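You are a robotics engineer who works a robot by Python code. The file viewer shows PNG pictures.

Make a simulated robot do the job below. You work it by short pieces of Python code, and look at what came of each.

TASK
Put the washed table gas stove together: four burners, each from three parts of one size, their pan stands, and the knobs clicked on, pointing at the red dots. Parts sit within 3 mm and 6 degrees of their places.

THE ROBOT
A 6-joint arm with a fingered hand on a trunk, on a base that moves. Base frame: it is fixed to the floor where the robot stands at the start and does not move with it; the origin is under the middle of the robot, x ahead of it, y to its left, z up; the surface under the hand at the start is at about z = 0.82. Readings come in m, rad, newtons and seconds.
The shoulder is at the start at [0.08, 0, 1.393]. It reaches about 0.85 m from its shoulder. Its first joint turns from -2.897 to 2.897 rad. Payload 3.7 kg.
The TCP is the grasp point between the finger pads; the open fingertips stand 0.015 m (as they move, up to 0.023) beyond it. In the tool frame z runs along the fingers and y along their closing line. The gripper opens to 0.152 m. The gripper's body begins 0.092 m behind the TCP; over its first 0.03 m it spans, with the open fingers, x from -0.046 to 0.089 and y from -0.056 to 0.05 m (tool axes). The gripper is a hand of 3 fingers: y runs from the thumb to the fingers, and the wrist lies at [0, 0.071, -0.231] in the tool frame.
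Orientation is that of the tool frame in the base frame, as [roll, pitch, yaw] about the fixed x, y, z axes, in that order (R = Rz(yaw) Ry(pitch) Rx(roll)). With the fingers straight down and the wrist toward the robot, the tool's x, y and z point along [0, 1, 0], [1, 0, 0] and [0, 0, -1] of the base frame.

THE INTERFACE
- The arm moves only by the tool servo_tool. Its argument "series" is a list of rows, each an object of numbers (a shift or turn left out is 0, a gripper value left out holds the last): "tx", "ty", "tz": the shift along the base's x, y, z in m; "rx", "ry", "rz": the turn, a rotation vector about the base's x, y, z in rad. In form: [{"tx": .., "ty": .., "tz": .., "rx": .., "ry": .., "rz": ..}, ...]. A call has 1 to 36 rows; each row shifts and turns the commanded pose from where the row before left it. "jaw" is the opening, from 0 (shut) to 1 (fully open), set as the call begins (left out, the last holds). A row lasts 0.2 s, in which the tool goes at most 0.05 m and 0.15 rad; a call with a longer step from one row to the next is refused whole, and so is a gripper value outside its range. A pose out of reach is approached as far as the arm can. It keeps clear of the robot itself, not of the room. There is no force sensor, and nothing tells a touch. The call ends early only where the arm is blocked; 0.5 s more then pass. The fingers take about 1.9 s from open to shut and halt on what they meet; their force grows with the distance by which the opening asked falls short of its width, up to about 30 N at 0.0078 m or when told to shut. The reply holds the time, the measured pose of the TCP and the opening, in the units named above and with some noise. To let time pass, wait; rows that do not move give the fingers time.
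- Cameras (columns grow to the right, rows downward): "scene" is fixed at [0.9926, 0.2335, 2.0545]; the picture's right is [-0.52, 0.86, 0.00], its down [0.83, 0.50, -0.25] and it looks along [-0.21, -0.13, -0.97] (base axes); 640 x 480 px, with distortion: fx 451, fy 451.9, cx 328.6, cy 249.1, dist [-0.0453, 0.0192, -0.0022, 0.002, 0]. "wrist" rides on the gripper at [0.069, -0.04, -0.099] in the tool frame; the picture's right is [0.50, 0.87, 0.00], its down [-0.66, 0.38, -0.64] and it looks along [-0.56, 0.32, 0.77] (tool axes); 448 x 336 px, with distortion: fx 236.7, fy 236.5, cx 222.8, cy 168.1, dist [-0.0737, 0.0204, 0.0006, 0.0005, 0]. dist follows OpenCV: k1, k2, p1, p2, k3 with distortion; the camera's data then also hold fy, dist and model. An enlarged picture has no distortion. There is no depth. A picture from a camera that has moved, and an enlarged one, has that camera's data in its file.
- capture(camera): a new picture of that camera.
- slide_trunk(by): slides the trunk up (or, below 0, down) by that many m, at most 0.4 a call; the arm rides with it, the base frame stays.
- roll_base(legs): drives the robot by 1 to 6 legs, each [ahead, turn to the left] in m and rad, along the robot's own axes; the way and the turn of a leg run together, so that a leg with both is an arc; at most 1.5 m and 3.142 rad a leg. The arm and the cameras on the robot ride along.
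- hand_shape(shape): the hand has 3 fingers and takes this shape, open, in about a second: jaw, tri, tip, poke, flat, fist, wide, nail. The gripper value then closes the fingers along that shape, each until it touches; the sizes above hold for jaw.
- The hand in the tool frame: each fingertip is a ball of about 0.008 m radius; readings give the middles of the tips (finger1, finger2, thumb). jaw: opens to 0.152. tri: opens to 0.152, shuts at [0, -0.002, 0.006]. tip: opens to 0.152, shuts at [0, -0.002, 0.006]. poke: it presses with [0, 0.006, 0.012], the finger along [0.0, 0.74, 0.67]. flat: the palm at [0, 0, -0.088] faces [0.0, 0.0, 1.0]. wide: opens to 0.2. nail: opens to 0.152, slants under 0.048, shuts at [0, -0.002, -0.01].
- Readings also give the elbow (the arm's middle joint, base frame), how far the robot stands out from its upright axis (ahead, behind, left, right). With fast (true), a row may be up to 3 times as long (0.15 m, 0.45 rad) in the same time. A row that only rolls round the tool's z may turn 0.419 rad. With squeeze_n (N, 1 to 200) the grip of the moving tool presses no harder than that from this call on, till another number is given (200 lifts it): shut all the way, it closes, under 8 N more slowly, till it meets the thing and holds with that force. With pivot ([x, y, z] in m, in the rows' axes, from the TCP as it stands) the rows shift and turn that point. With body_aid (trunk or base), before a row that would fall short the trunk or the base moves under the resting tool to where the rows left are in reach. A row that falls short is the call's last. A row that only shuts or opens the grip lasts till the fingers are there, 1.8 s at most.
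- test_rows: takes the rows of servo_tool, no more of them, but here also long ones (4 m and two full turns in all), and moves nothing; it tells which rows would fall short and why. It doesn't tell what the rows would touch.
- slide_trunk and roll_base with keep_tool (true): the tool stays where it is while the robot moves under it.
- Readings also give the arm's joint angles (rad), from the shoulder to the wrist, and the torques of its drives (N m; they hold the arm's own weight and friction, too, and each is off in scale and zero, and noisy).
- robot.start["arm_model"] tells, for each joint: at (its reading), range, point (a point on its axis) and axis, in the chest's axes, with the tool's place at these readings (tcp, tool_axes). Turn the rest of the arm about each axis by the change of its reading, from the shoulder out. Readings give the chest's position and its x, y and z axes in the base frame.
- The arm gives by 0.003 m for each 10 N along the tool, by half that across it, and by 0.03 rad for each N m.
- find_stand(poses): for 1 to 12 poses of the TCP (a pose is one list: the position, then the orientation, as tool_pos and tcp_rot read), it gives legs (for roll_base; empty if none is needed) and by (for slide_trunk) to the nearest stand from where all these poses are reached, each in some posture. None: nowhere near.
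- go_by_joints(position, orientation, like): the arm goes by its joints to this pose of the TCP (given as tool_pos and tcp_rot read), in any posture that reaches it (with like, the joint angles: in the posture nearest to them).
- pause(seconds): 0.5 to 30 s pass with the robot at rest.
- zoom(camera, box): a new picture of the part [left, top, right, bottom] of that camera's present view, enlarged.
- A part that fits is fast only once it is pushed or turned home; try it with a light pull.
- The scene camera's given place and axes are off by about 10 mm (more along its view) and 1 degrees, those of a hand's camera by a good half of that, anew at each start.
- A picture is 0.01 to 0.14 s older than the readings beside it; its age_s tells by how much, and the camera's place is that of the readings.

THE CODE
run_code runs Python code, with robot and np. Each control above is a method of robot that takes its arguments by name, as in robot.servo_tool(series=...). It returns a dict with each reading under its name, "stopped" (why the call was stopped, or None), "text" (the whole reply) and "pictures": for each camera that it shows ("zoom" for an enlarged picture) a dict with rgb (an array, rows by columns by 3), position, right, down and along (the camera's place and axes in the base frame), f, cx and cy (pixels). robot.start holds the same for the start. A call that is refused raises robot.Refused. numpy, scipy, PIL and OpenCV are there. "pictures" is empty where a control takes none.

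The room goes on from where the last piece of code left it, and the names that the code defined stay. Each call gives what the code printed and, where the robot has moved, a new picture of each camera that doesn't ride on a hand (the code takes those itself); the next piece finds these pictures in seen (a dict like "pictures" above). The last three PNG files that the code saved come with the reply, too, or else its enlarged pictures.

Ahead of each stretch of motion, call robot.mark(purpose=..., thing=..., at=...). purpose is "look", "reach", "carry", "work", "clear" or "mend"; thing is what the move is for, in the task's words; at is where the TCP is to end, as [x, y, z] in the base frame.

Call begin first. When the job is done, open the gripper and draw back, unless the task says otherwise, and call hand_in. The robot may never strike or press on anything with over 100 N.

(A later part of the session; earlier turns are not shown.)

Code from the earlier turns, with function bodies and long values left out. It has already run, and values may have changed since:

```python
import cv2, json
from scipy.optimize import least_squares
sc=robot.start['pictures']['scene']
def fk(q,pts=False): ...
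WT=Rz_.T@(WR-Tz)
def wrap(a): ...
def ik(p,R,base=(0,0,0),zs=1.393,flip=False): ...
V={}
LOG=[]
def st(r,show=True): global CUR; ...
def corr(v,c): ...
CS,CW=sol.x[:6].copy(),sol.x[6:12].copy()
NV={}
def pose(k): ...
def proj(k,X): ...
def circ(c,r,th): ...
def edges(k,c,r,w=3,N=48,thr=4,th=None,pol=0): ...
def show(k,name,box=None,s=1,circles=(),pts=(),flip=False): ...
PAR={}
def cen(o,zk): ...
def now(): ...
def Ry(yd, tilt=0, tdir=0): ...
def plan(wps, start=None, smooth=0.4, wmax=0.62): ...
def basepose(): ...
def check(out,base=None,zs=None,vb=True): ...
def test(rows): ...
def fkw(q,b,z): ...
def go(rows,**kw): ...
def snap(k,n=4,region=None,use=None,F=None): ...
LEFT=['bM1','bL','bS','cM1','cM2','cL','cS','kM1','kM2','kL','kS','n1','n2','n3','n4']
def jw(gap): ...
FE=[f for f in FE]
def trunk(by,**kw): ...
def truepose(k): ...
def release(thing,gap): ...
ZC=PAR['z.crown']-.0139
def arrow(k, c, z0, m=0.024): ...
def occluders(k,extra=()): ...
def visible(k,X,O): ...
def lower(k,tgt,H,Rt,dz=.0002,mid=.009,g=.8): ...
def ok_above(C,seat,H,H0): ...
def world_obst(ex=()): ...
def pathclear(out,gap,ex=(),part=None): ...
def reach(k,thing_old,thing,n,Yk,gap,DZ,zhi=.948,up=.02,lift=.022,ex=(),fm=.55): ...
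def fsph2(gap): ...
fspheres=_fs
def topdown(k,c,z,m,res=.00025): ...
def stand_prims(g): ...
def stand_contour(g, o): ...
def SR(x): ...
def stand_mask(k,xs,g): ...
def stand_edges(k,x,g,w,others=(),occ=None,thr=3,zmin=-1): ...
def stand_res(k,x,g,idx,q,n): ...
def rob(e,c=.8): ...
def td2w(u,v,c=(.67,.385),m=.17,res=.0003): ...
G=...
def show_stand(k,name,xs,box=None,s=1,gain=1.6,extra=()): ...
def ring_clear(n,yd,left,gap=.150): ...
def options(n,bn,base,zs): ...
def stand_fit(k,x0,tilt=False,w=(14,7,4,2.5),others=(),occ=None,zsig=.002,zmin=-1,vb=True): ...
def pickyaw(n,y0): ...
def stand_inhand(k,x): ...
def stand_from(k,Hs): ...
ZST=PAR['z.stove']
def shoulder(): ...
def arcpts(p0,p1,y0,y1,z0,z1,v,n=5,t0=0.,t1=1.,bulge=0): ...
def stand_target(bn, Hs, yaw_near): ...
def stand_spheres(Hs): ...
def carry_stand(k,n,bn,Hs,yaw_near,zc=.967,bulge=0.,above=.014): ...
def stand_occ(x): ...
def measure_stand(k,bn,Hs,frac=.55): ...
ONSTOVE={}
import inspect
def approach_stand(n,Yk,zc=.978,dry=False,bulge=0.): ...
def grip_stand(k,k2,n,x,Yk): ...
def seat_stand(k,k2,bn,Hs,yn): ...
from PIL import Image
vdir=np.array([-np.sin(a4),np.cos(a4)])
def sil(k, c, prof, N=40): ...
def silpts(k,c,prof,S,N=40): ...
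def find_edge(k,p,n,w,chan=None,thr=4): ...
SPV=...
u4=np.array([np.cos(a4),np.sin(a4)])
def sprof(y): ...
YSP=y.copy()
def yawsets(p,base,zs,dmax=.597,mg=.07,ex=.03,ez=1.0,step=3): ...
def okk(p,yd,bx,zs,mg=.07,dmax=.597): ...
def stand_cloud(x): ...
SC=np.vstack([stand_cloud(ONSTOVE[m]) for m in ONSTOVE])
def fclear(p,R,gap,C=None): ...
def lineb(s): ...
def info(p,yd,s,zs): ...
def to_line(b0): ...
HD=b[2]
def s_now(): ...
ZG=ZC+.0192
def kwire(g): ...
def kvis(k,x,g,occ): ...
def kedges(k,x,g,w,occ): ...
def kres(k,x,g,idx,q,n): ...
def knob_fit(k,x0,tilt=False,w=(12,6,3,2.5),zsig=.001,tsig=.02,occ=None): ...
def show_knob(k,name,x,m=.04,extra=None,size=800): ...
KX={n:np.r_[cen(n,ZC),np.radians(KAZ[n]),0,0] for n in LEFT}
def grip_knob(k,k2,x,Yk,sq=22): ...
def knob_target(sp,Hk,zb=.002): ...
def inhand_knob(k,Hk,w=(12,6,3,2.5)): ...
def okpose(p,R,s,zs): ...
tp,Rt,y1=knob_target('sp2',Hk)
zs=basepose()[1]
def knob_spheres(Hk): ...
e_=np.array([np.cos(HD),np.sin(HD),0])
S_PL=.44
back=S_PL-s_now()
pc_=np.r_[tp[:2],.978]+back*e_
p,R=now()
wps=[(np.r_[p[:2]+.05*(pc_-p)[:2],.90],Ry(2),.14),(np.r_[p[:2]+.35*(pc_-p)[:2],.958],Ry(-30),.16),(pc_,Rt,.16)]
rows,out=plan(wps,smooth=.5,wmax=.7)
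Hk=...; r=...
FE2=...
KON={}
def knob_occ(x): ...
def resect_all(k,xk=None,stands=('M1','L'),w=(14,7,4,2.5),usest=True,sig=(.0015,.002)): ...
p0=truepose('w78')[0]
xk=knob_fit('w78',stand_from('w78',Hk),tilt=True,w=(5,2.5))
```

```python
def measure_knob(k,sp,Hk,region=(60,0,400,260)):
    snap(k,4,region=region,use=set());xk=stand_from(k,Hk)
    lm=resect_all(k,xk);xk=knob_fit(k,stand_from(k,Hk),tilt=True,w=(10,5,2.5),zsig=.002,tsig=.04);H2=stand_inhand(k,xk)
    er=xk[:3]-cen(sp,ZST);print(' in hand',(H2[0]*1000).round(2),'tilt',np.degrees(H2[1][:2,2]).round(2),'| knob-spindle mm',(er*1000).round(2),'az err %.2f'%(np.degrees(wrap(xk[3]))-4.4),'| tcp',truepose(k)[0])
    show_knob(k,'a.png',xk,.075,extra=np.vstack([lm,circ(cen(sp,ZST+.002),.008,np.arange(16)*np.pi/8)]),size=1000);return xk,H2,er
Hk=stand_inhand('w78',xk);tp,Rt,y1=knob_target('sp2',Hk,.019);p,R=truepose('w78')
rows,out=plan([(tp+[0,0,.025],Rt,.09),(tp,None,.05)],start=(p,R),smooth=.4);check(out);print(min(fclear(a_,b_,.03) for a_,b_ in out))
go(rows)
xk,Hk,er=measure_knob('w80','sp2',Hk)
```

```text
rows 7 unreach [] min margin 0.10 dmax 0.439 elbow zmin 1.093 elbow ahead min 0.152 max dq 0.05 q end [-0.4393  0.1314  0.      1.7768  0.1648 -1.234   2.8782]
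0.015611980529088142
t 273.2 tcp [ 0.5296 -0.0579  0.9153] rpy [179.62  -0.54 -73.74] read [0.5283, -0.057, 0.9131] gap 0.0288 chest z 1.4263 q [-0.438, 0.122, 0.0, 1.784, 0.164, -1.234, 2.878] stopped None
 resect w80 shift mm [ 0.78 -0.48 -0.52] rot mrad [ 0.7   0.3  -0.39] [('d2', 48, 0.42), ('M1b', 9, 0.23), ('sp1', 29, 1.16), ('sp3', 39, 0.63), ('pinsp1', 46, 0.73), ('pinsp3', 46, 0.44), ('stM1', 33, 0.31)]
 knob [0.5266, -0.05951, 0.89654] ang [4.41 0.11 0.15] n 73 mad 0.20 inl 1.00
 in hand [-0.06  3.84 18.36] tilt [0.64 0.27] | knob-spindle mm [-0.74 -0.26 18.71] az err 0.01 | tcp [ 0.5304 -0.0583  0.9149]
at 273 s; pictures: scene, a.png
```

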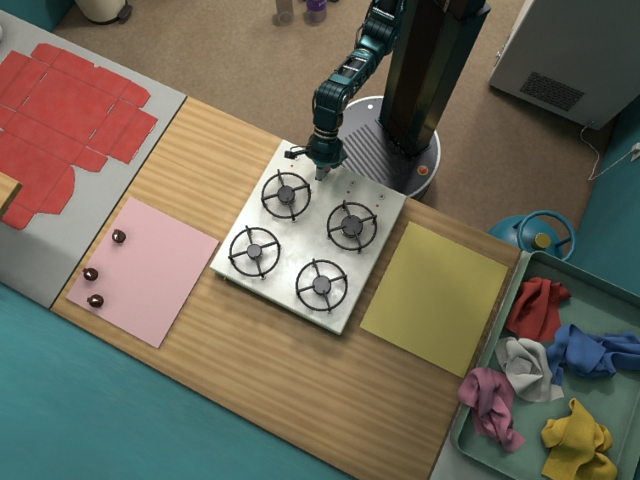

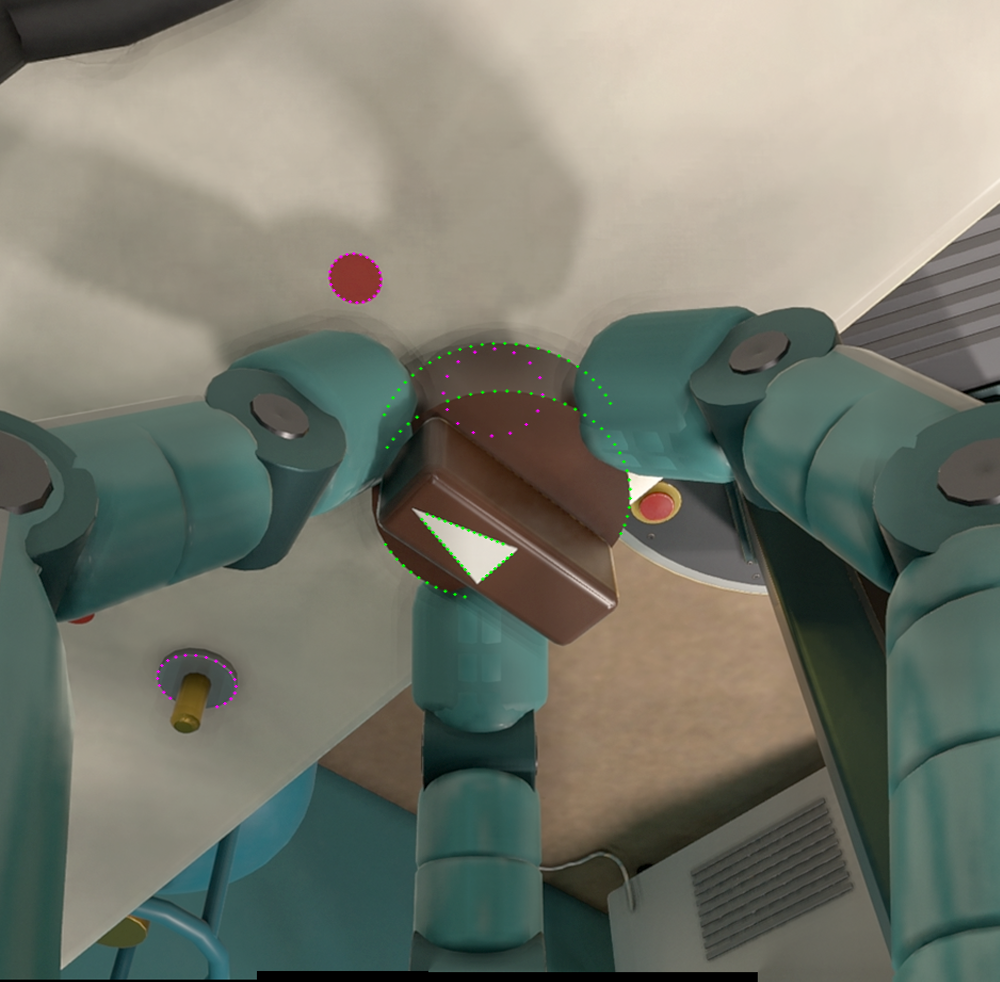

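```python
print(CUR['joint torques'])
tp,Rt,y1=knob_target('sp2',Hk,.008);p,R=truepose('w80');tp[:2]=p[:2]+.8*(tp[:2]-p[:2])
rows,out=plan([(tp+[0,0,.008],Rt,.012),(tp,None,.018)],start=(p,R),smooth=.2);r=go(rows);print(r['joint torques'],r['fingertips'])
xk,Hk2,er=measure_knob('w81','sp2',Hk)
```

```text
[0.35, 8.93, 0.92, 6.31, 0.18, 0.52, 0.09]
t 274.8 tcp [ 0.5312 -0.0571  0.9047] rpy [179.65  -1.01 -73.7 ] read [0.5304, -0.0564, 0.9039] gap 0.029 chest z 1.4269 q [-0.445, 0.117, 0.0, 1.751, 0.155, -1.192, 2.876] stopped None
[0.34, 9.28, 0.83, 6.0, 0.2, 0.56, 0.05] [[0.019, 0.0115, 0.0062], [-0.0207, 0.0116, 0.0047], [0.0002, -0.0188, 0.0063]]
 resect w81 shift mm [ 0.31 -0.55  0.01] rot mrad [-0.13  0.4  -0.96] [('d2', 37, 0.36), ('d3', 25, 0.27), ('M1b', 9, 0.22), ('sp1', 34, 1.27), ('sp3', 39, 0.8), ('pinsp1', 57, 0.84), ('pinsp3', 48, 0.36), ('stM1', 28, 0.44)]
 knob [0.52789, -0.05895, 0.88653] ang [ 4.45 -0.59 -0.29] n 71 mad 0.20 inl 0.97
 in hand [-0.07  3.7  18.27] tilt [0.37 0.48] | knob-spindle mm [0.56 0.3  8.7 ] az err 0.05 | tcp [ 0.5315 -0.0576  0.9048]
at 275 s; pictures: scene, a.png
```

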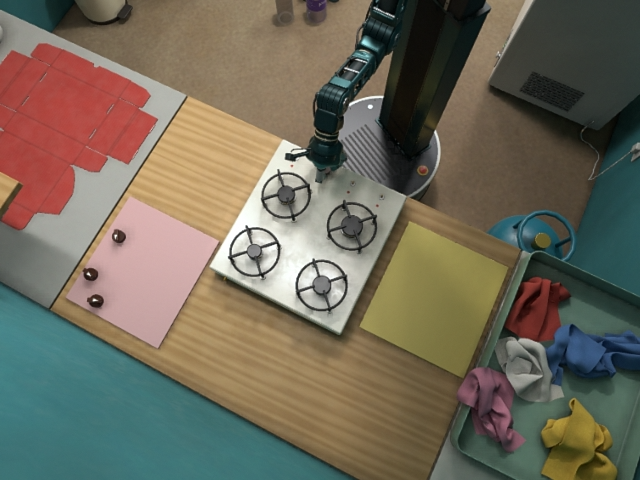

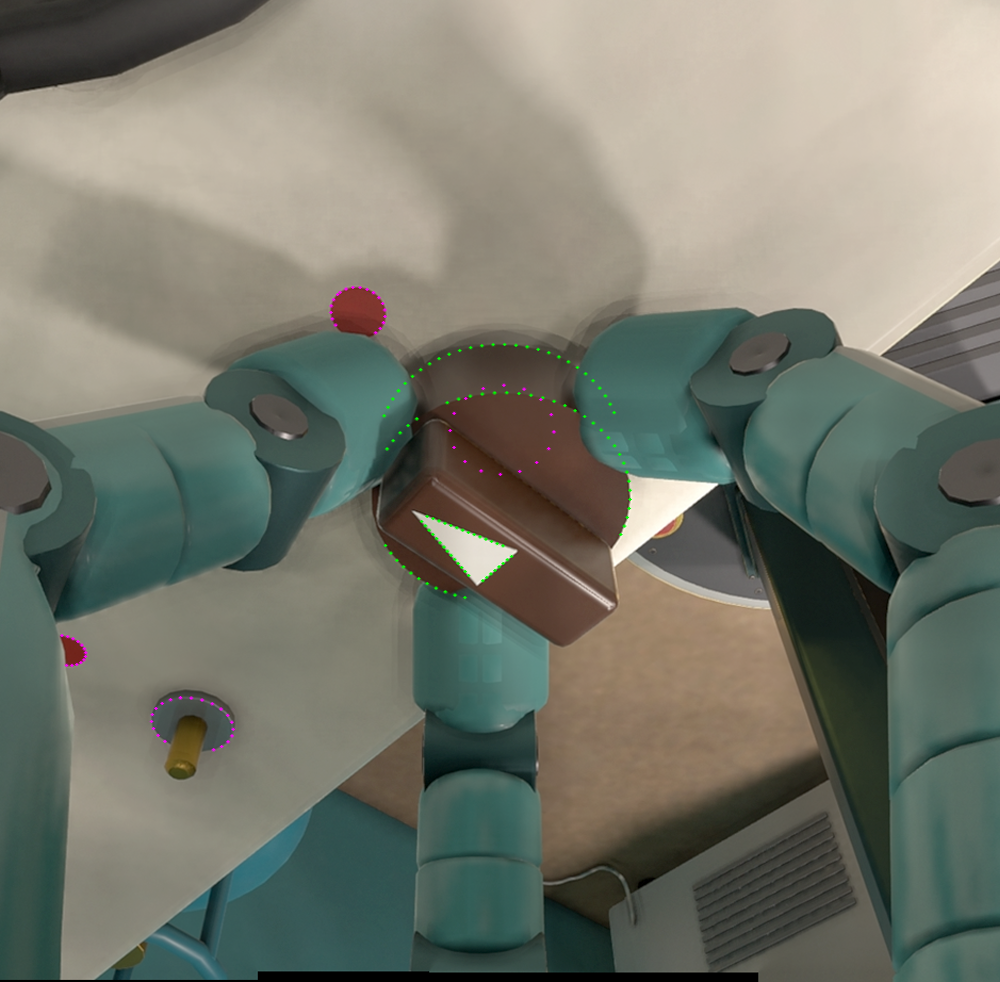

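```python
robot.mark(purpose='work',thing='knob',at=[float(a_) for a_ in knob_target('sp2',Hk2)[0]])
def push(dz,lat=(0,0),n=4,hold=1):
    rows=[dict(tx=float(lat[0])*(i==0),ty=float(lat[1])*(i==0),tz=float(dz)/n) for i in range(n)]+[{}]*hold
    r=go(rows);print(r['joint torques'],r['fingertips']);return r
T0=np.array(CUR['joint torques'])
r=push(-.0097,(-.0003,-.0002))
xk,Hk3,er=measure_knob('w82','sp2',Hk2)
```

```text
t 276.2 tcp [ 0.5312 -0.0567  0.8965] rpy [179.85  -1.02 -73.75] read [0.5291, -0.0584, 0.8965] gap 0.0289 chest z 1.4265 q [-0.445, 0.113, 0.0, 1.724, 0.159, -1.162, 2.871] stopped None
[0.21, 7.19, 0.73, 4.26, 0.09, 0.46, 0.06] [[0.0194, 0.0124, 0.0051], [-0.0199, 0.012, 0.0052], [0.0001, -0.0197, 0.0049]]
 resect w82 shift mm [-0.05 -1.27  0.95] rot mrad [ 0.5   0.49 -0.82] [('d2', 24, 0.13), ('d3', 9, 0.42), ('M1b', 9, 0.34), ('sp1', 35, 1.14), ('sp3', 37, 0.7), ('pinsp1', 61, 0.81), ('pinsp3', 51, 0.59), ('stM1', 17, 0.27)]
 knob [0.52736, -0.0592, 0.87987] ang [ 4.43  0.21 -0.13] n 76 mad 0.17 inl 0.99
 in hand [-0.08  3.99 17.66] tilt [1.15 0.35] | knob-spindle mm [0.02 0.05 2.05] az err 0.03 | tcp [ 0.5312 -0.0579  0.8975]
at 276 s; pictures: scene, a.png
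```

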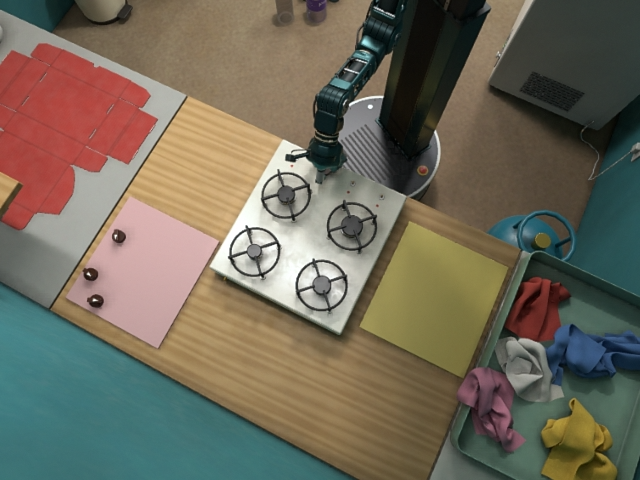

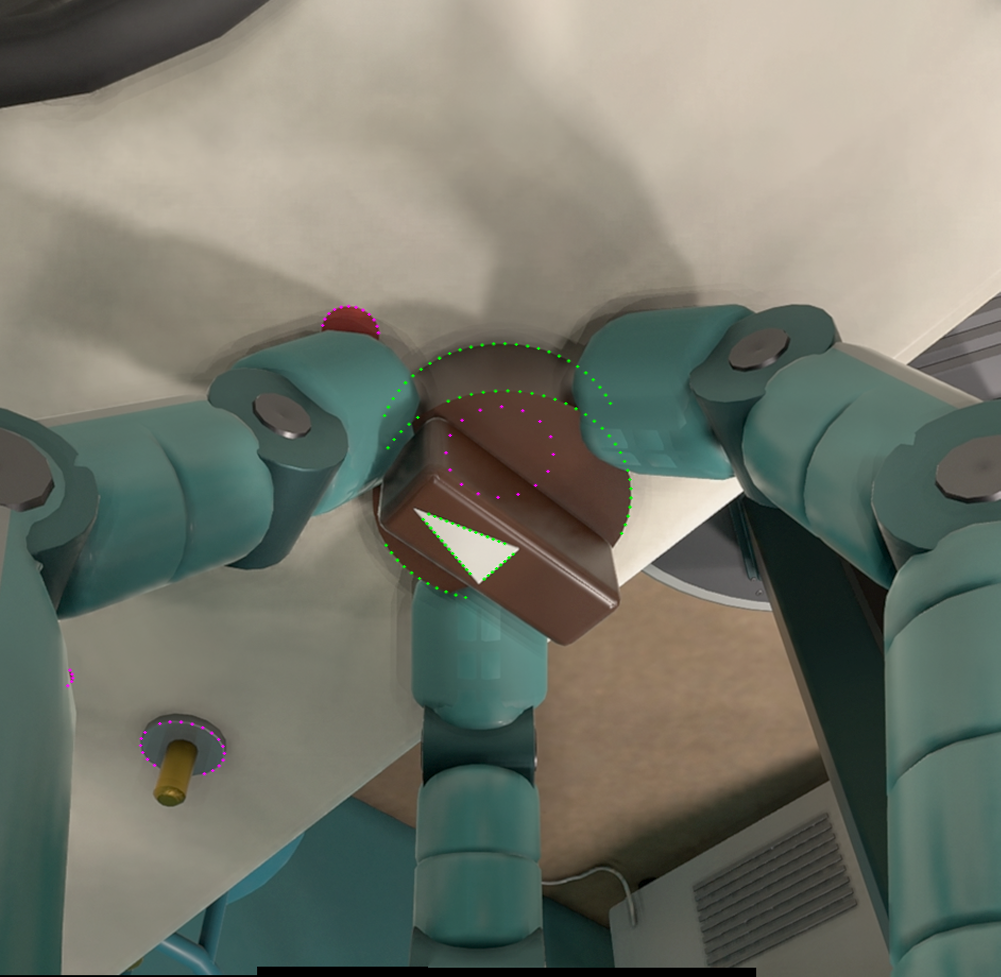

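```python
def force(T0,r=None):
    # least-squares force on the tool (base frame) from the change of the joint torques
    r=r or CUR;q=np.array(r['joint angles']);b,z=basepose();p0,_=fkw(q,b,z);Jm=[]
    for j in (0,1,3,4,5,6):
        dq=q.copy();dq[j]+=1e-5;Jm.append((fkw(dq,b,z)[0]-p0)/1e-5)
    dT=(np.array(r['joint torques'])-T0)[[0,1,3,4,5,6]];return -np.linalg.lstsq(np.array(Jm),dT,rcond=None)[0]
print(force(T0))
r=push(-.006,n=3);print(force(T0))
xk,Hk4,er=measure_knob('w83','sp2',Hk3)
```

```text
Traceback (most recent call last):
  File "code145", line 7, in <module>
    print(force(T0))
          ~~~~~^^^^
  File "code145", line 3, in force
    r=r or CUR;q=np.array(r['joint angles']);b,z=basepose();p0,_=fkw(q,b,z);Jm=[]
                                                                 ~~~^^^^^^^
  File "code23", line 3, in fkw
    p,R=fk(q);Rb=Rax([0,0,1],b[2]);return Rb@p+np.array([b[0],b[1],z]),Rb@R
        ~~^^^
  File "code6", line 26, in fk
    return R@T0+t,R@R0
           ~^~~
ValueError: matmul: Input operand 1 has a mismatch in its core dimension 0, with gufunc signature (n?,k),(k,m?)->(n?,m?) (size 7 is different from 3)
at 276 s; pictures: none, as the robot has not moved
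```

```python
TQ0=T0.copy();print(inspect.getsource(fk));import linecache
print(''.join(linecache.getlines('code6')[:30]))
T0=np.array(robot.start['arm_model']['tcp'])
print(fkw(np.array(CUR['joint angles']),*basepose())[0],CUR['tool_pos'],force(TQ0))
```

```text
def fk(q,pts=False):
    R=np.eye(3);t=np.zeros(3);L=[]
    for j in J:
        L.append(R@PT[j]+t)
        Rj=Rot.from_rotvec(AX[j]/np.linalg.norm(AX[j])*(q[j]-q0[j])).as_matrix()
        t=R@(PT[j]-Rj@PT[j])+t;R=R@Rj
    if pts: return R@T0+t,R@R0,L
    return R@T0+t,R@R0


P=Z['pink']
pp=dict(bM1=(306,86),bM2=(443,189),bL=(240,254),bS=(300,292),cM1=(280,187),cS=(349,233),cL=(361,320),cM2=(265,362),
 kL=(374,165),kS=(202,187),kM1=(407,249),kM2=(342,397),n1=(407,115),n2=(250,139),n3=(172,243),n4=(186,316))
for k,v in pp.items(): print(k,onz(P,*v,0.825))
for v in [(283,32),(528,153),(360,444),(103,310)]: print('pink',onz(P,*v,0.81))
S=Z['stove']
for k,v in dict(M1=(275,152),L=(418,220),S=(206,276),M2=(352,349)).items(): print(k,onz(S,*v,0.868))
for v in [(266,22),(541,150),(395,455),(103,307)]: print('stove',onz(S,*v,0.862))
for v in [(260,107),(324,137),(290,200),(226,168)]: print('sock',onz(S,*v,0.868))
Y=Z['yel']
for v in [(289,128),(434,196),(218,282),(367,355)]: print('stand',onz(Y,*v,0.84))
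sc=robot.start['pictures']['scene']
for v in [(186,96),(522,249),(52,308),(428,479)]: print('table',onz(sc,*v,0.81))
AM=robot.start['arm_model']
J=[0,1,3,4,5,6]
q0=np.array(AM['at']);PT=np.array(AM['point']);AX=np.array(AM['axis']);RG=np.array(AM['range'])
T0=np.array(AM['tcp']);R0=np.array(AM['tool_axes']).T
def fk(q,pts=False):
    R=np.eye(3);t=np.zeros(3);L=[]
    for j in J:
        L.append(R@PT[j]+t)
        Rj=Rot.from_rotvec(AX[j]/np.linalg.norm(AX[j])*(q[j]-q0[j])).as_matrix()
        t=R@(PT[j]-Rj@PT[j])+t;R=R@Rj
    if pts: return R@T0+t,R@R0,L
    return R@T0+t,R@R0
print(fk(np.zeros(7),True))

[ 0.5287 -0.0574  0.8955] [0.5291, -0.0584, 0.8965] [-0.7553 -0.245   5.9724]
at 276 s; pictures: none, as the robot has not moved
```

```python
r=push(-.006,n=3);print(force(TQ0))
xk,Hk4,er=measure_knob('w83','sp2',Hk3)
```

```text
t 277.6 tcp [ 0.5307 -0.0575  0.8961] rpy [-179.81   -1.18  -73.79] read [0.5283, -0.0579, 0.8958] gap 0.0293 chest z 1.4251 q [-0.445, 0.113, 0.0, 1.717, 0.159, -1.15, 2.871] stopped None
[0.23, 3.51, 0.82, 0.84, 0.04, 0.31, 0.0] [[0.0206, 0.0118, 0.0053], [-0.0199, 0.012, 0.0052], [0.0003, -0.0176, 0.0054]]
[-3.1036 -0.4435 17.9147]
 resect w83 shift mm [ 0.51 -0.44  0.62] rot mrad [ 1.05  0.26 -0.76] [('d2', 22, 0.1), ('d3', 8, 0.72), ('M1b', 9, 0.48), ('sp1', 34, 1.08), ('sp3', 36, 0.71), ('pinsp1', 61, 0.82), ('pinsp3', 51, 0.55), ('stM1', 17, 0.23)]
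 knob [0.52736, -0.05918, 0.87983] ang [ 4.47  0.26 -0.14] n 77 mad 0.19 inl 0.99
 in hand [-0.04  4.18 16.93] tilt [1.34 0.02] | knob-spindle mm [0.02 0.07 2.01] az err 0.07 | tcp [ 0.5312 -0.0578  0.8968]
at 278 s; pictures: scene, a.png
```

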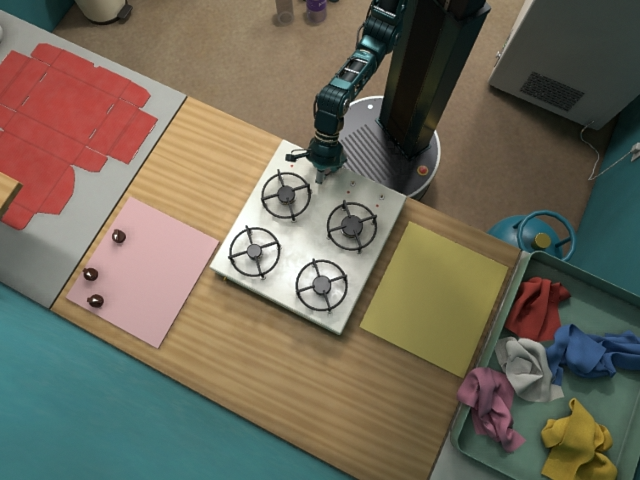

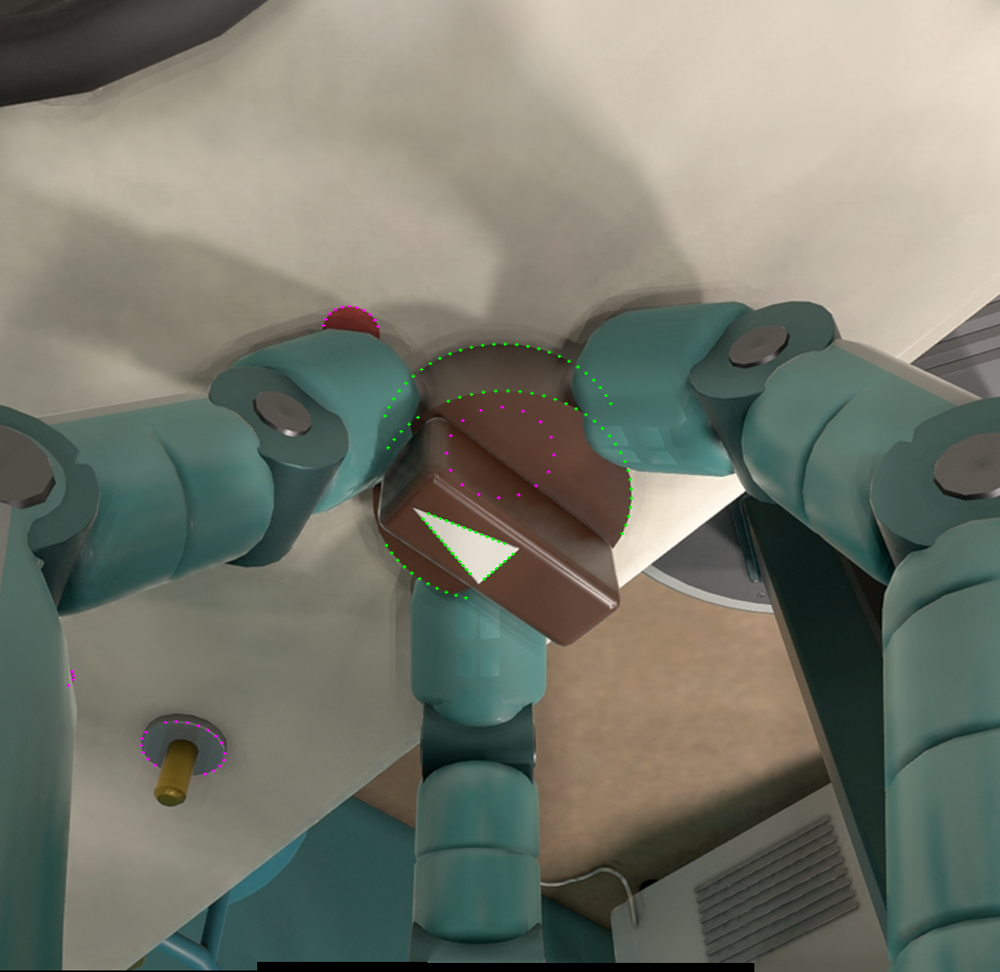

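```python
r=push(+.0112,n=4);print(force(TQ0))
xk,Hk5,er=measure_knob('w84','sp2',(Hk[0]+[0,0,.0005],Hk4[1]))
```

```text
t 279.1 tcp [ 0.53   -0.0573  0.8982] rpy [179.66  -0.96 -73.72] read [0.5302, -0.0567, 0.8973] gap 0.0292 chest z 1.4267 q [-0.445, 0.113, 0.0, 1.733, 0.159, -1.169, 2.873] stopped None
[0.15, 11.48, 0.72, 7.72, 0.26, 0.7, 0.03] [[0.0199, 0.0121, 0.0048], [-0.0199, 0.012, 0.0052], [-0.0005, -0.0186, 0.006]]
[ 0.3873 -0.2903 -5.6963]
 resect w84 shift mm [ 1.04 -0.7  -0.15] rot mrad [ 0.61  0.26 -1.31] [('d2', 24, 0.08), ('d3', 11, 0.24), ('M1b', 9, 0.46), ('sp1', 33, 1.22), ('sp3', 39, 0.69), ('pinsp1', 61, 0.82), ('pinsp3', 50, 0.56), ('stM1', 20, 0.21)]
 knob [0.52734, -0.0592, 0.87987] ang [ 4.48  0.23 -0.16] n 75 mad 0.18 inl 1.00
 in hand [-0.07  3.82 18.26] tilt [1.1  0.56] | knob-spindle mm [0.   0.05 2.05] az err 0.08 | tcp [ 0.531  -0.0579  0.8981]
at 279 s; pictures: scene, a.png
```

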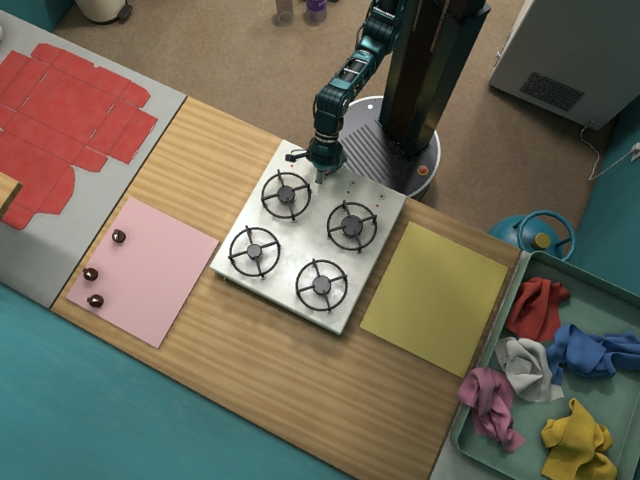

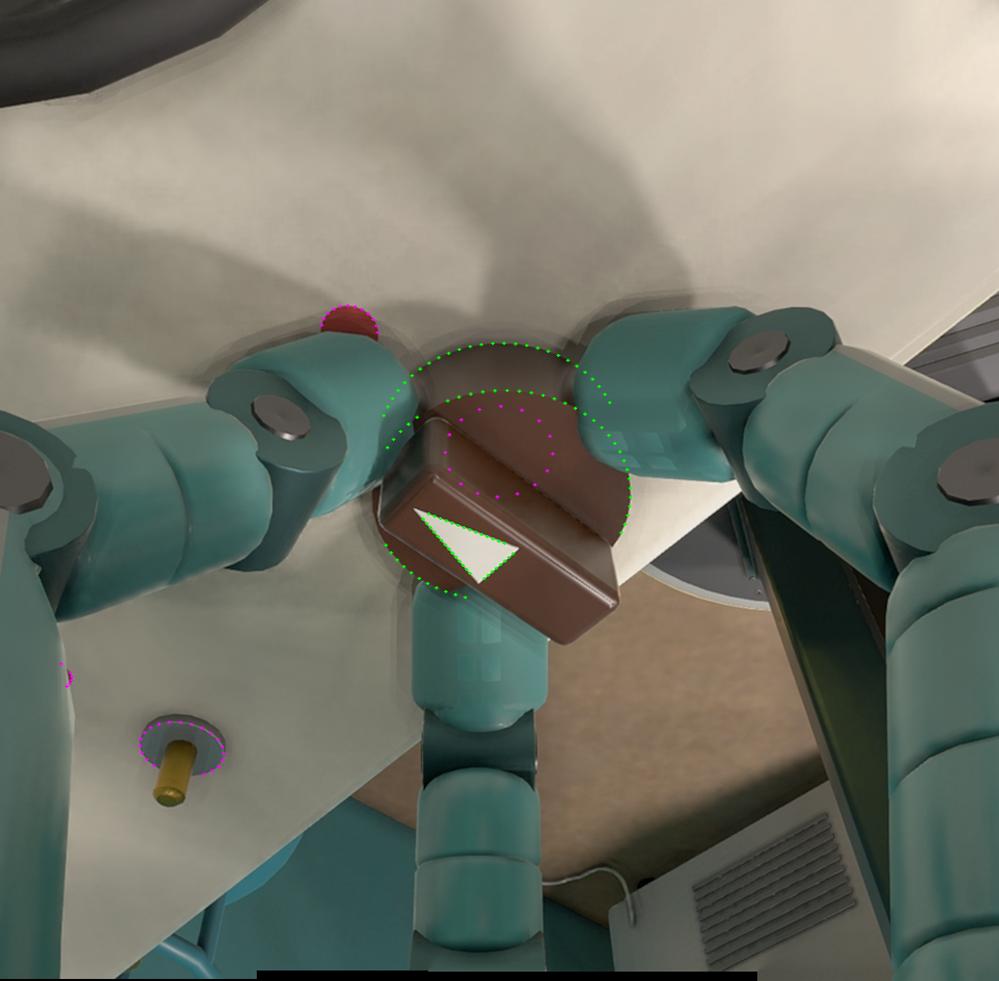

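```python
KON['sp2']=xk.copy();release('knob',.05)
def wobst(ex=()):
    return WOB0(ex)+[('k'+n,cen(n,0),.018,ZST+.0295) for n in KON if 'k'+n not in ex]
if 'WOB0' not in globals(): WOB0=world_obst;world_obst=wobst
zs=basepose()[1];fw=s_now();ZS2=1.33;Yk=-8
tp=np.r_[KX['n2'][:2],ZG];print(okpose(tp,Ry(Yk),0,ZS2),okpose(tp+[0,0,.03],Ry(Yk),0,ZS2),okpose(tp,Ry(Yk),.01,ZS2))
pc_=tp+[0,0,.032+zs-ZS2]-fw*e_;p,R=now();print(pc_)
wps=[(np.r_[p[:2],.945],None,.11),(np.r_[p[:2]+[-.005,-.04],.972],Ry(-66),.18),(np.r_[p[:2]+.55*(pc_-p)[:2]-[.015,0],.978],Ry(-42),.22),(pc_,Ry(Yk),.22)]
rows,out=plan(wps,smooth=.4,wmax=.7);check(out);test(rows);print([round(1000*fclear(a_,b_,.058)) for a_,b_ in out],pathclear(out[2:],.058))
print(pathclear([(pc_+t*fw*e_,Ry(Yk)) for t in np.linspace(0,1,8)],.058))
```

```text
t 280.2 tcp [ 0.5296 -0.0579  0.9015] rpy [179.77  -1.16 -73.77] read [0.5293, -0.0578, 0.8984] gap 0.0523 chest z 1.4262 q [-0.445, 0.115, 0.0, 1.738, 0.157, -1.175, 2.873] stopped None
s 0.00 zs 1.330: mg 0.21 d 0.591 q6 -1.80 q7 1.21 elbow z 1.12 s 0.00 zs 1.330: mg 0.10 d 0.579 q6 -1.90 q7 1.30 elbow z 1.12 s 0.01 zs 1.330: mg 0.28 d 0.600 q6 -1.73 q7 1.16 elbow z 1.14
[ 0.5884 -0.2969  0.9733]
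rows 13 unreach [] min margin 0.09 dmax 0.578 elbow zmin 1.091 elbow ahead min 0.147 max dq 0.20 q end [ 0.1472  0.8036  0.      0.8597  0.6714 -1.9095  1.3002]
TEST every row is in reach
fingertips at the last pose, as now bent (base frame): [[0.616, -0.317, 0.965], [0.555, -0.31, 0.965], [0.593, -0.264, 0.965]]
[11, 12, 14, 22, 35, 50, 53, 44, 43, 48, 59, 73, 85, 90] (0.0096, 'ksp2')
(0.0857, 'stM1')
at 280 s; pictures: scene
```

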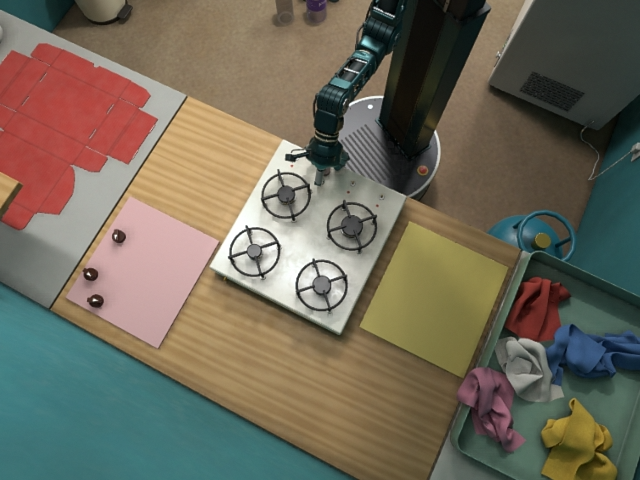

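```python
robot.mark(purpose='reach',thing='knob',at=[float(a_) for a_ in tp]);r=go(rows,jaw=jw(.056))
if not r['stopped']:
    r=st(robot.roll_base(legs=[[float(s_now()-.002),0]]));print(basepose(),s_now(),now()[0],tp)
    print([l for l in r['text'].split('\n') if l.split(':')[0] not in r])
```

```text
t 283.3 tcp [ 0.589  -0.2979  0.9723] rpy [-179.91    0.1    -7.84] read [0.5885, -0.296, 0.9719] gap 0.0575 chest z 1.4262 q [0.148, 0.805, 0.0, 0.848, 0.67, -1.904, 1.292] stopped None
t 286.4 pos [0.9892, -0.471, 0.9703] rot [-179.97    0.11   -7.79] gap 0.0575 base [0.4509, -0.227, -0.41] chest z 1.4267 q [0.147, 0.805, 0.0, 0.846, 0.67, -1.902, 1.293] stopped None
((0.4544, -0.2263, -0.41076132691555595), 1.4267) -8.984381964717964e-05 [ 0.9901 -0.4719  0.9709] [ 0.9894 -0.4723  0.8451]
[]
at 286 s; pictures: scene
```

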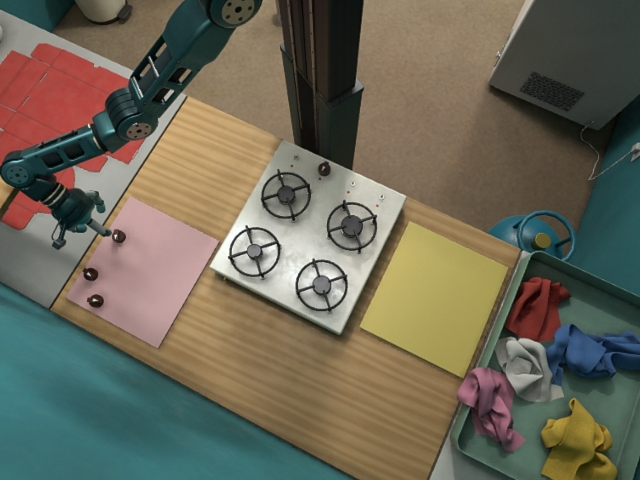

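```python
trunk(ZG+.026-now()[0][2])
def look_knob(k,n):
    snap(k,6,region=(140,50,310,200),use=set())
    xy,az,npx=arrow(k,KX[n][:3],ZC);x0=np.r_[xy,ZC,np.radians(az),0,0];x=knob_fit(k,x0);print(' moved vs map mm',((x[:3]-KX[n][:3])*1000).round(1),'tcp',truepose(k)[0]);show_knob(k,'a.png',x,.06);return x
x=look_knob('w85','n2')
print(okpose(x[:3]+[0,0,.0194],Ry(Yk),s_now(),basepose()[1]),basepose())
```

```text
t 287.5 trunk -> tcp [ 0.9911 -0.4694  0.95  ] rpy [179.95   0.11  -7.71] chest z 1.4062 stopped the arm was blocked; the commanded pose is now the measured one
 knob [0.99016, -0.47161, 0.82527] ang [36.39 -0.   -0.  ] n 110 mad 0.15 inl 0.98
 moved vs map mm [ 0.8  0.7 -0.6] tcp [ 0.9911 -0.4694  0.95  ]
None ((0.4525, -0.2249, -0.41076132691555595), 1.4062)
at 287 s; pictures: scene, a.png
```

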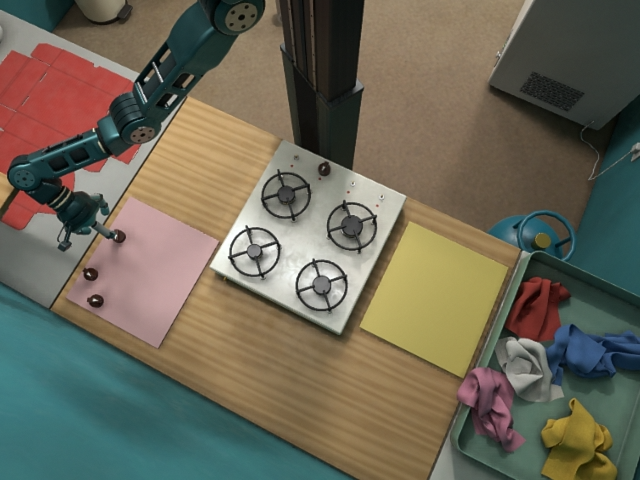

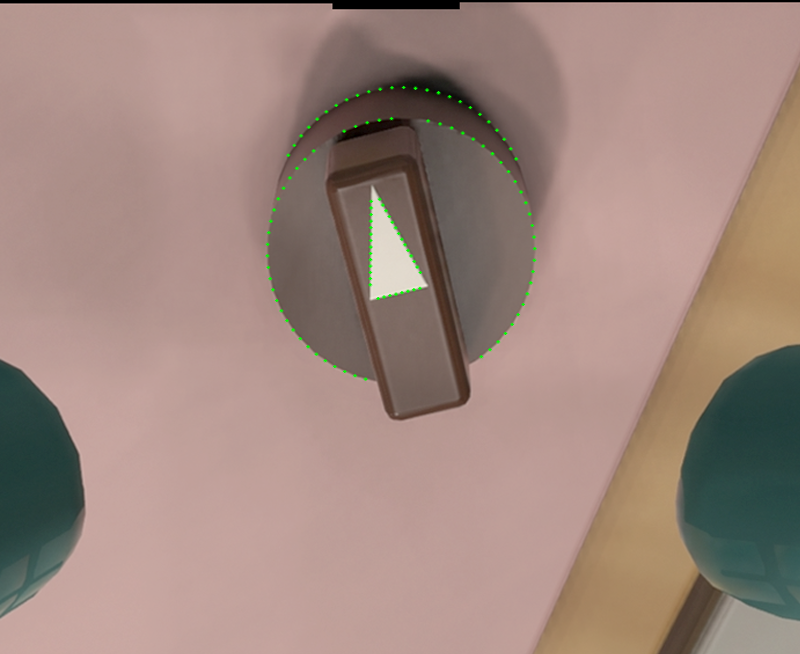

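```python
print(CUR['text']);print(LOG[-2]['joint torques'],LOG[-2]['joint angles'])
z1=robot.zoom(camera='scene',box=[0,130,130,260])['pictures']['zoom']['rgb'];z2=robot.zoom(camera='scene',box=[260,60,400,190])['pictures']['zoom']['rgb']
Image.fromarray(np.hstack([z1,z2])).save('a.png')
print(V['s0']['rgb'].shape)
Image.fromarray(cv2.resize(robot.start['pictures']['scene']['rgb'][100:300,0:160],None,fx=4,fy=4,interpolation=cv2.INTER_CUBIC)).save('b.png')
snap('w86',use=set());show('w86','c.png',s=.6)
o,Rc=corr(sc,CS)
def spix(u,w,z_):
    xy=cv2.undistortPoints(np.array([[[u,w]]],float),np.array([[451,0,328.6],[0,451.9,249.1],[0,0,1]]),np.array([-0.0453,0.0192,-0.0022,0.002,0]))[0,0];d=Rc@np.r_[xy,1];return o+d*(z_-o[2])/d[2]
for z_ in (.85,.95,1.05,1.1,1.15,1.2): print(z_,spix(22,185,z_),spix(0,172,z_),spix(0,220,z_))
```

```text
t: 287.5
tool_pos: [0.9887, -0.4694, 0.9498]
tcp_rot: [3.14, 0.0, -0.134]
finger_gap: 0.0575
shape: jaw
fingertips: [[0.0314, 0.018, 0.006], [-0.0321, 0.0174, 0.0055], [0.0004, -0.0369, 0.0063]]
joint angles: [0.147, 0.81, 0.0, 0.831, 0.667, -1.894, 1.285]
joint torques: [0.54, 18.94, 0.67, 4.99, 0.81, 0.02, 0.09]
elbow: [0.7559, -0.3991, 1.1935]
trunk travel left (down, up): [-0.766, 0.074]
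robot x, y, heading: [0.4508, -0.2269, -0.41]
stands out: [0.67, 0.268, 0.304, 0.304]
chest position: [0.4525, -0.2249, 1.4062]
chest axes: [[0.9168, -0.3993, 0.0009], [0.3993, 0.9168, -0.0001], [-0.0008, 0.0005, 1.0]]
stopped: the arm was blocked; the commanded pose is now the measured one
[0.57, 19.3, 0.76, 4.72, 0.74, -0.01, 0.04] [0.147, 0.805, 0.0, 0.846, 0.67, -1.902, 1.293]
(1279, 2365, 3)
0.85 [ 1.0145 -0.8095  0.85  ] [ 1.0174 -0.8952  0.85  ] [ 1.1314 -0.7935  0.85  ]
0.95 [ 1.0123 -0.7243  0.95  ] [ 1.015 -0.803  0.95 ] [ 1.1196 -0.7096  0.95  ]
1.05 [ 1.0101 -0.6391  1.05  ] [ 1.0125 -0.7108  1.05  ] [ 1.1078 -0.6258  1.05  ]
1.1 [ 1.009  -0.5966  1.1   ] [ 1.0113 -0.6647  1.1   ] [ 1.1019 -0.5838  1.1   ]
1.15 [ 1.0079 -0.554   1.15  ] [ 1.0101 -0.6185  1.15  ] [ 1.096  -0.5419  1.15  ]
1.2 [ 1.0068 -0.5114  1.2   ] [ 1.0089 -0.5724  1.2   ] [ 1.0901 -0.5     1.2   ]
at 287 s; pictures: a.png, b.png, c.png
```

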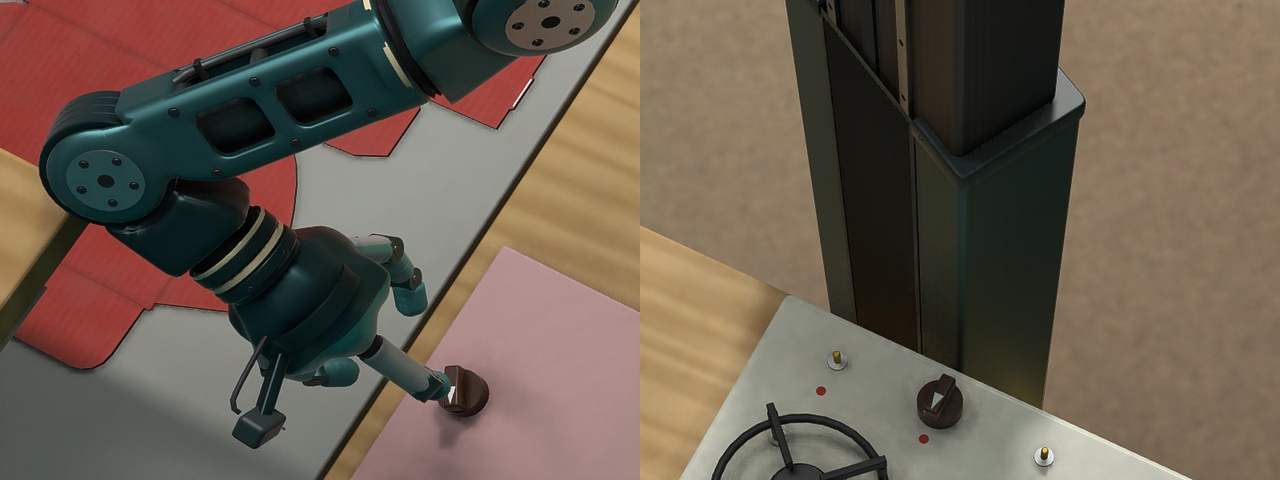

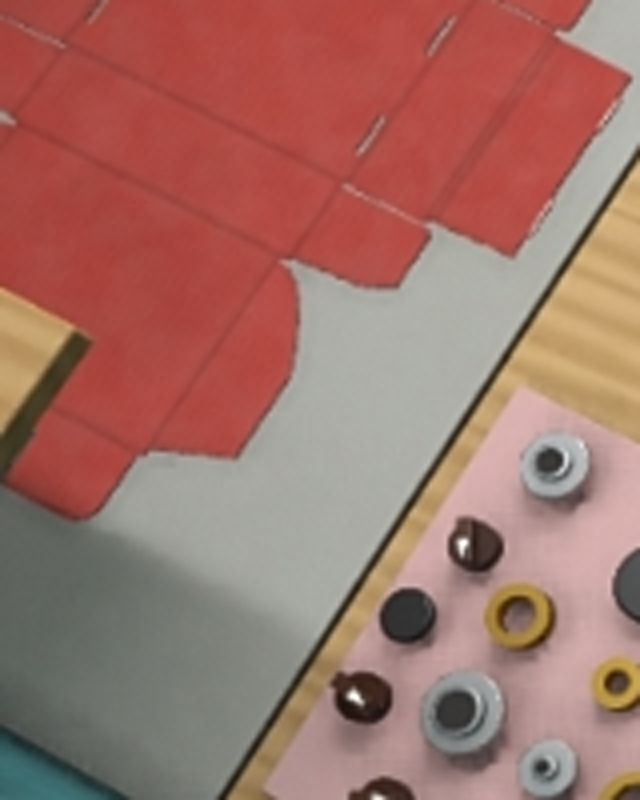

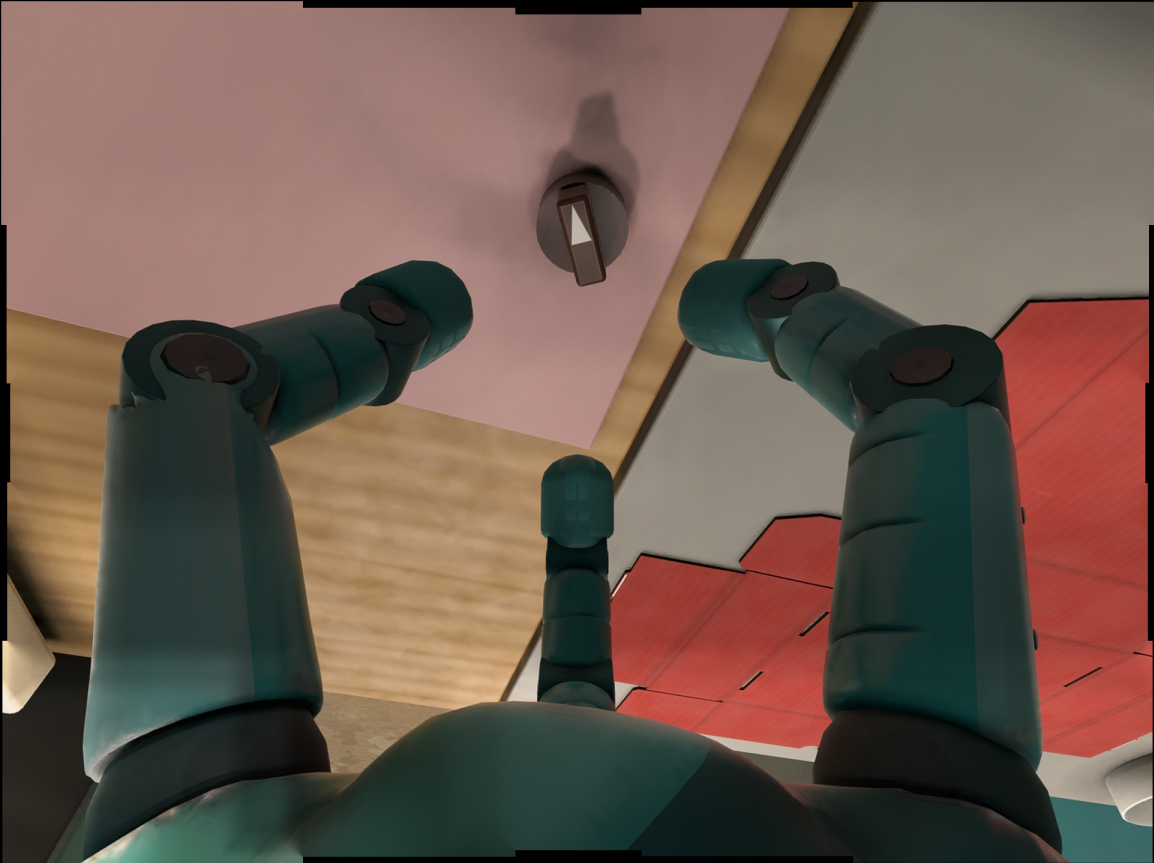

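```python
for z_ in (1.11,1.13,1.15,1.17):
    P_=spix(19.5,182.5,z_);print(z_,P_,'u %.3f v %.3f'%(P_[:2]@u4,P_[:2]@vdir))
P_=spix(120,200,.82);print('table joint v',P_[:2]@vdir,spix(52,308,.82)[:2]@vdir,spix(186,96,.82)[:2]@vdir)
p,R=now();print('wrist',p+R@WT)
SHELF=dict(u=.955,v=-.620,z0=1.085,z1=1.175)   # worst case over the possible heights
def arm_spheres(p,R,base,zs,gap=.056):
    s=ik(p,R,base,zs);el=s[2];W_=p+R@WT;sh=np.r_[np.array(base[:2])+.08*np.array([np.cos(base[2]),np.sin(base[2])]),zs]
    a7=R@np.array([0,-.6427,.7661])
    L_=[np.r_[sh+(el-sh)*t,.06] for t in np.linspace(.3,1,5)]+[np.r_[el+(W_-el)*t,.05] for t in np.linspace(0,1,8)]+[np.r_[W_+a7*t,.043] for t in (.04,.07,.10)]
    L_+=[np.r_[p+R@np.array([0,0,-.125]),.055],np.r_[p+R@np.array([.0735,-.0425,-.112]),.022],np.r_[p+R@np.array([.055,-.032,-.13]),.025]]
    L_+=[np.r_[p+R@np.array([r_*np.cos(a),r_*np.sin(a),z_]),q_] for a in np.radians([30,150,270]) for r_,z_,q_ in fspheres(gap)]
    return np.array(L_)
def roomclear(poses,base=None,zs=None,gap=.056):
    b,z=basepose();o_=[]
    for i,ps in enumerate(poses):
        p,R=ps[:2];X=arm_spheres(p,R,ps[2] if len(ps)>2 else (base or b),ps[3] if len(ps)>2 else (zs or z),gap);u_=X[:,:2]@u4;v_=X[:,:2]@vdir
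        dsh=np.sqrt(np.clip(SHELF['u']-u_,0,None)**2+np.clip(v_-SHELF['v'],0,None)**2+np.clip(np.maximum(SHELF['z0']-X[:,2],X[:,2]-SHELF['z1']),0,None)**2)-X[:,3]
        dst=(np.linalg.norm(X[:16,None,:3]-SC[None,::3,:3],axis=-1)-X[:16,3:4]-.005).min()
        o_.append((dsh.min(),(1.2165-u_-X[:,3]).min(),dst,(X[:16,2]-X[:16,3]-.83).min()))
    return np.array(o_)
print(roomclear([now()]))
b,zs=basepose();print(yawsets(KX['n2'][:3]+[0,0,.0194],b,zs,step=2),'|',yawsets(KX['n2'][:3]+[0,0,.046],b,zs,step=2))
for s_ in (.3,.36,.42,.46): print(s_,[yawsets(cen('sp4',ZST+.042),lineb(s_),z_,step=2) for z_ in (zs,1.45,1.475)])
```

```text
1.11 [ 1.0071 -0.5973  1.11  ] u 0.958 v -0.673
1.13 [ 1.0067 -0.5801  1.13  ] u 0.959 v -0.656
1.15 [ 1.0063 -0.5629  1.15  ] u 0.960 v -0.638
1.17 [ 1.0059 -0.5456  1.17  ] u 0.961 v -0.621
table joint v -0.6130411891730807 -0.6099015720784976 -0.6186894119380257
wrist [ 0.9822 -0.5393  1.1806]
[[-0.0307  0.1613  0.309   0.2309]]
[-106..-42 q7 2.9..1.5] [172..-124 q7 -1.5..-2.9] | [-106..-28 q7 2.9..1.4] [158..-124 q7 -1.4..-2.9]
0.3 ['[-34..40 q7 2.9..1.8] [-130..-56 q7 -1.8..-2.9]', '[-34..52 q7 2.9..1.5] [-142..-56 q7 -1.5..-2.9]', '[-36..60 q7 2.9..1.3] [-150..-54 q7 -1.3..-2.9]']
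0.36 ['[-42..34 q7 2.9..1.7] [-142..-64 q7 -1.7..-2.9]', '[-42..48 q7 2.9..1.4] [-154..-64 q7 -1.4..-2.9]', '[-44..56 q7 2.9..1.2] [-164..-64 q7 -1.2..-2.9]']
0.42 ['[-48..34 q7 2.9..1.6] [-154..-72 q7 -1.6..-2.9]', '[-50..48 q7 2.9..1.3] [-168..-70 q7 -1.3..-2.9]', '[-50..62 q7 2.9..1.0] [178..-70 q7 -1.0..-2.9]']
0.46 ['[-54..36 q7 2.9..1.4] [-164..-76 q7 -1.5..-2.9]', '[-54..56 q7 2.9..1.0] [176..-74 q7 -1.0..-2.9]', '[-54..66 q7 2.9..0.8] [166..-74 q7 -0.8..-2.9]']
at 287 s; pictures: none, as the robot has not moved
```

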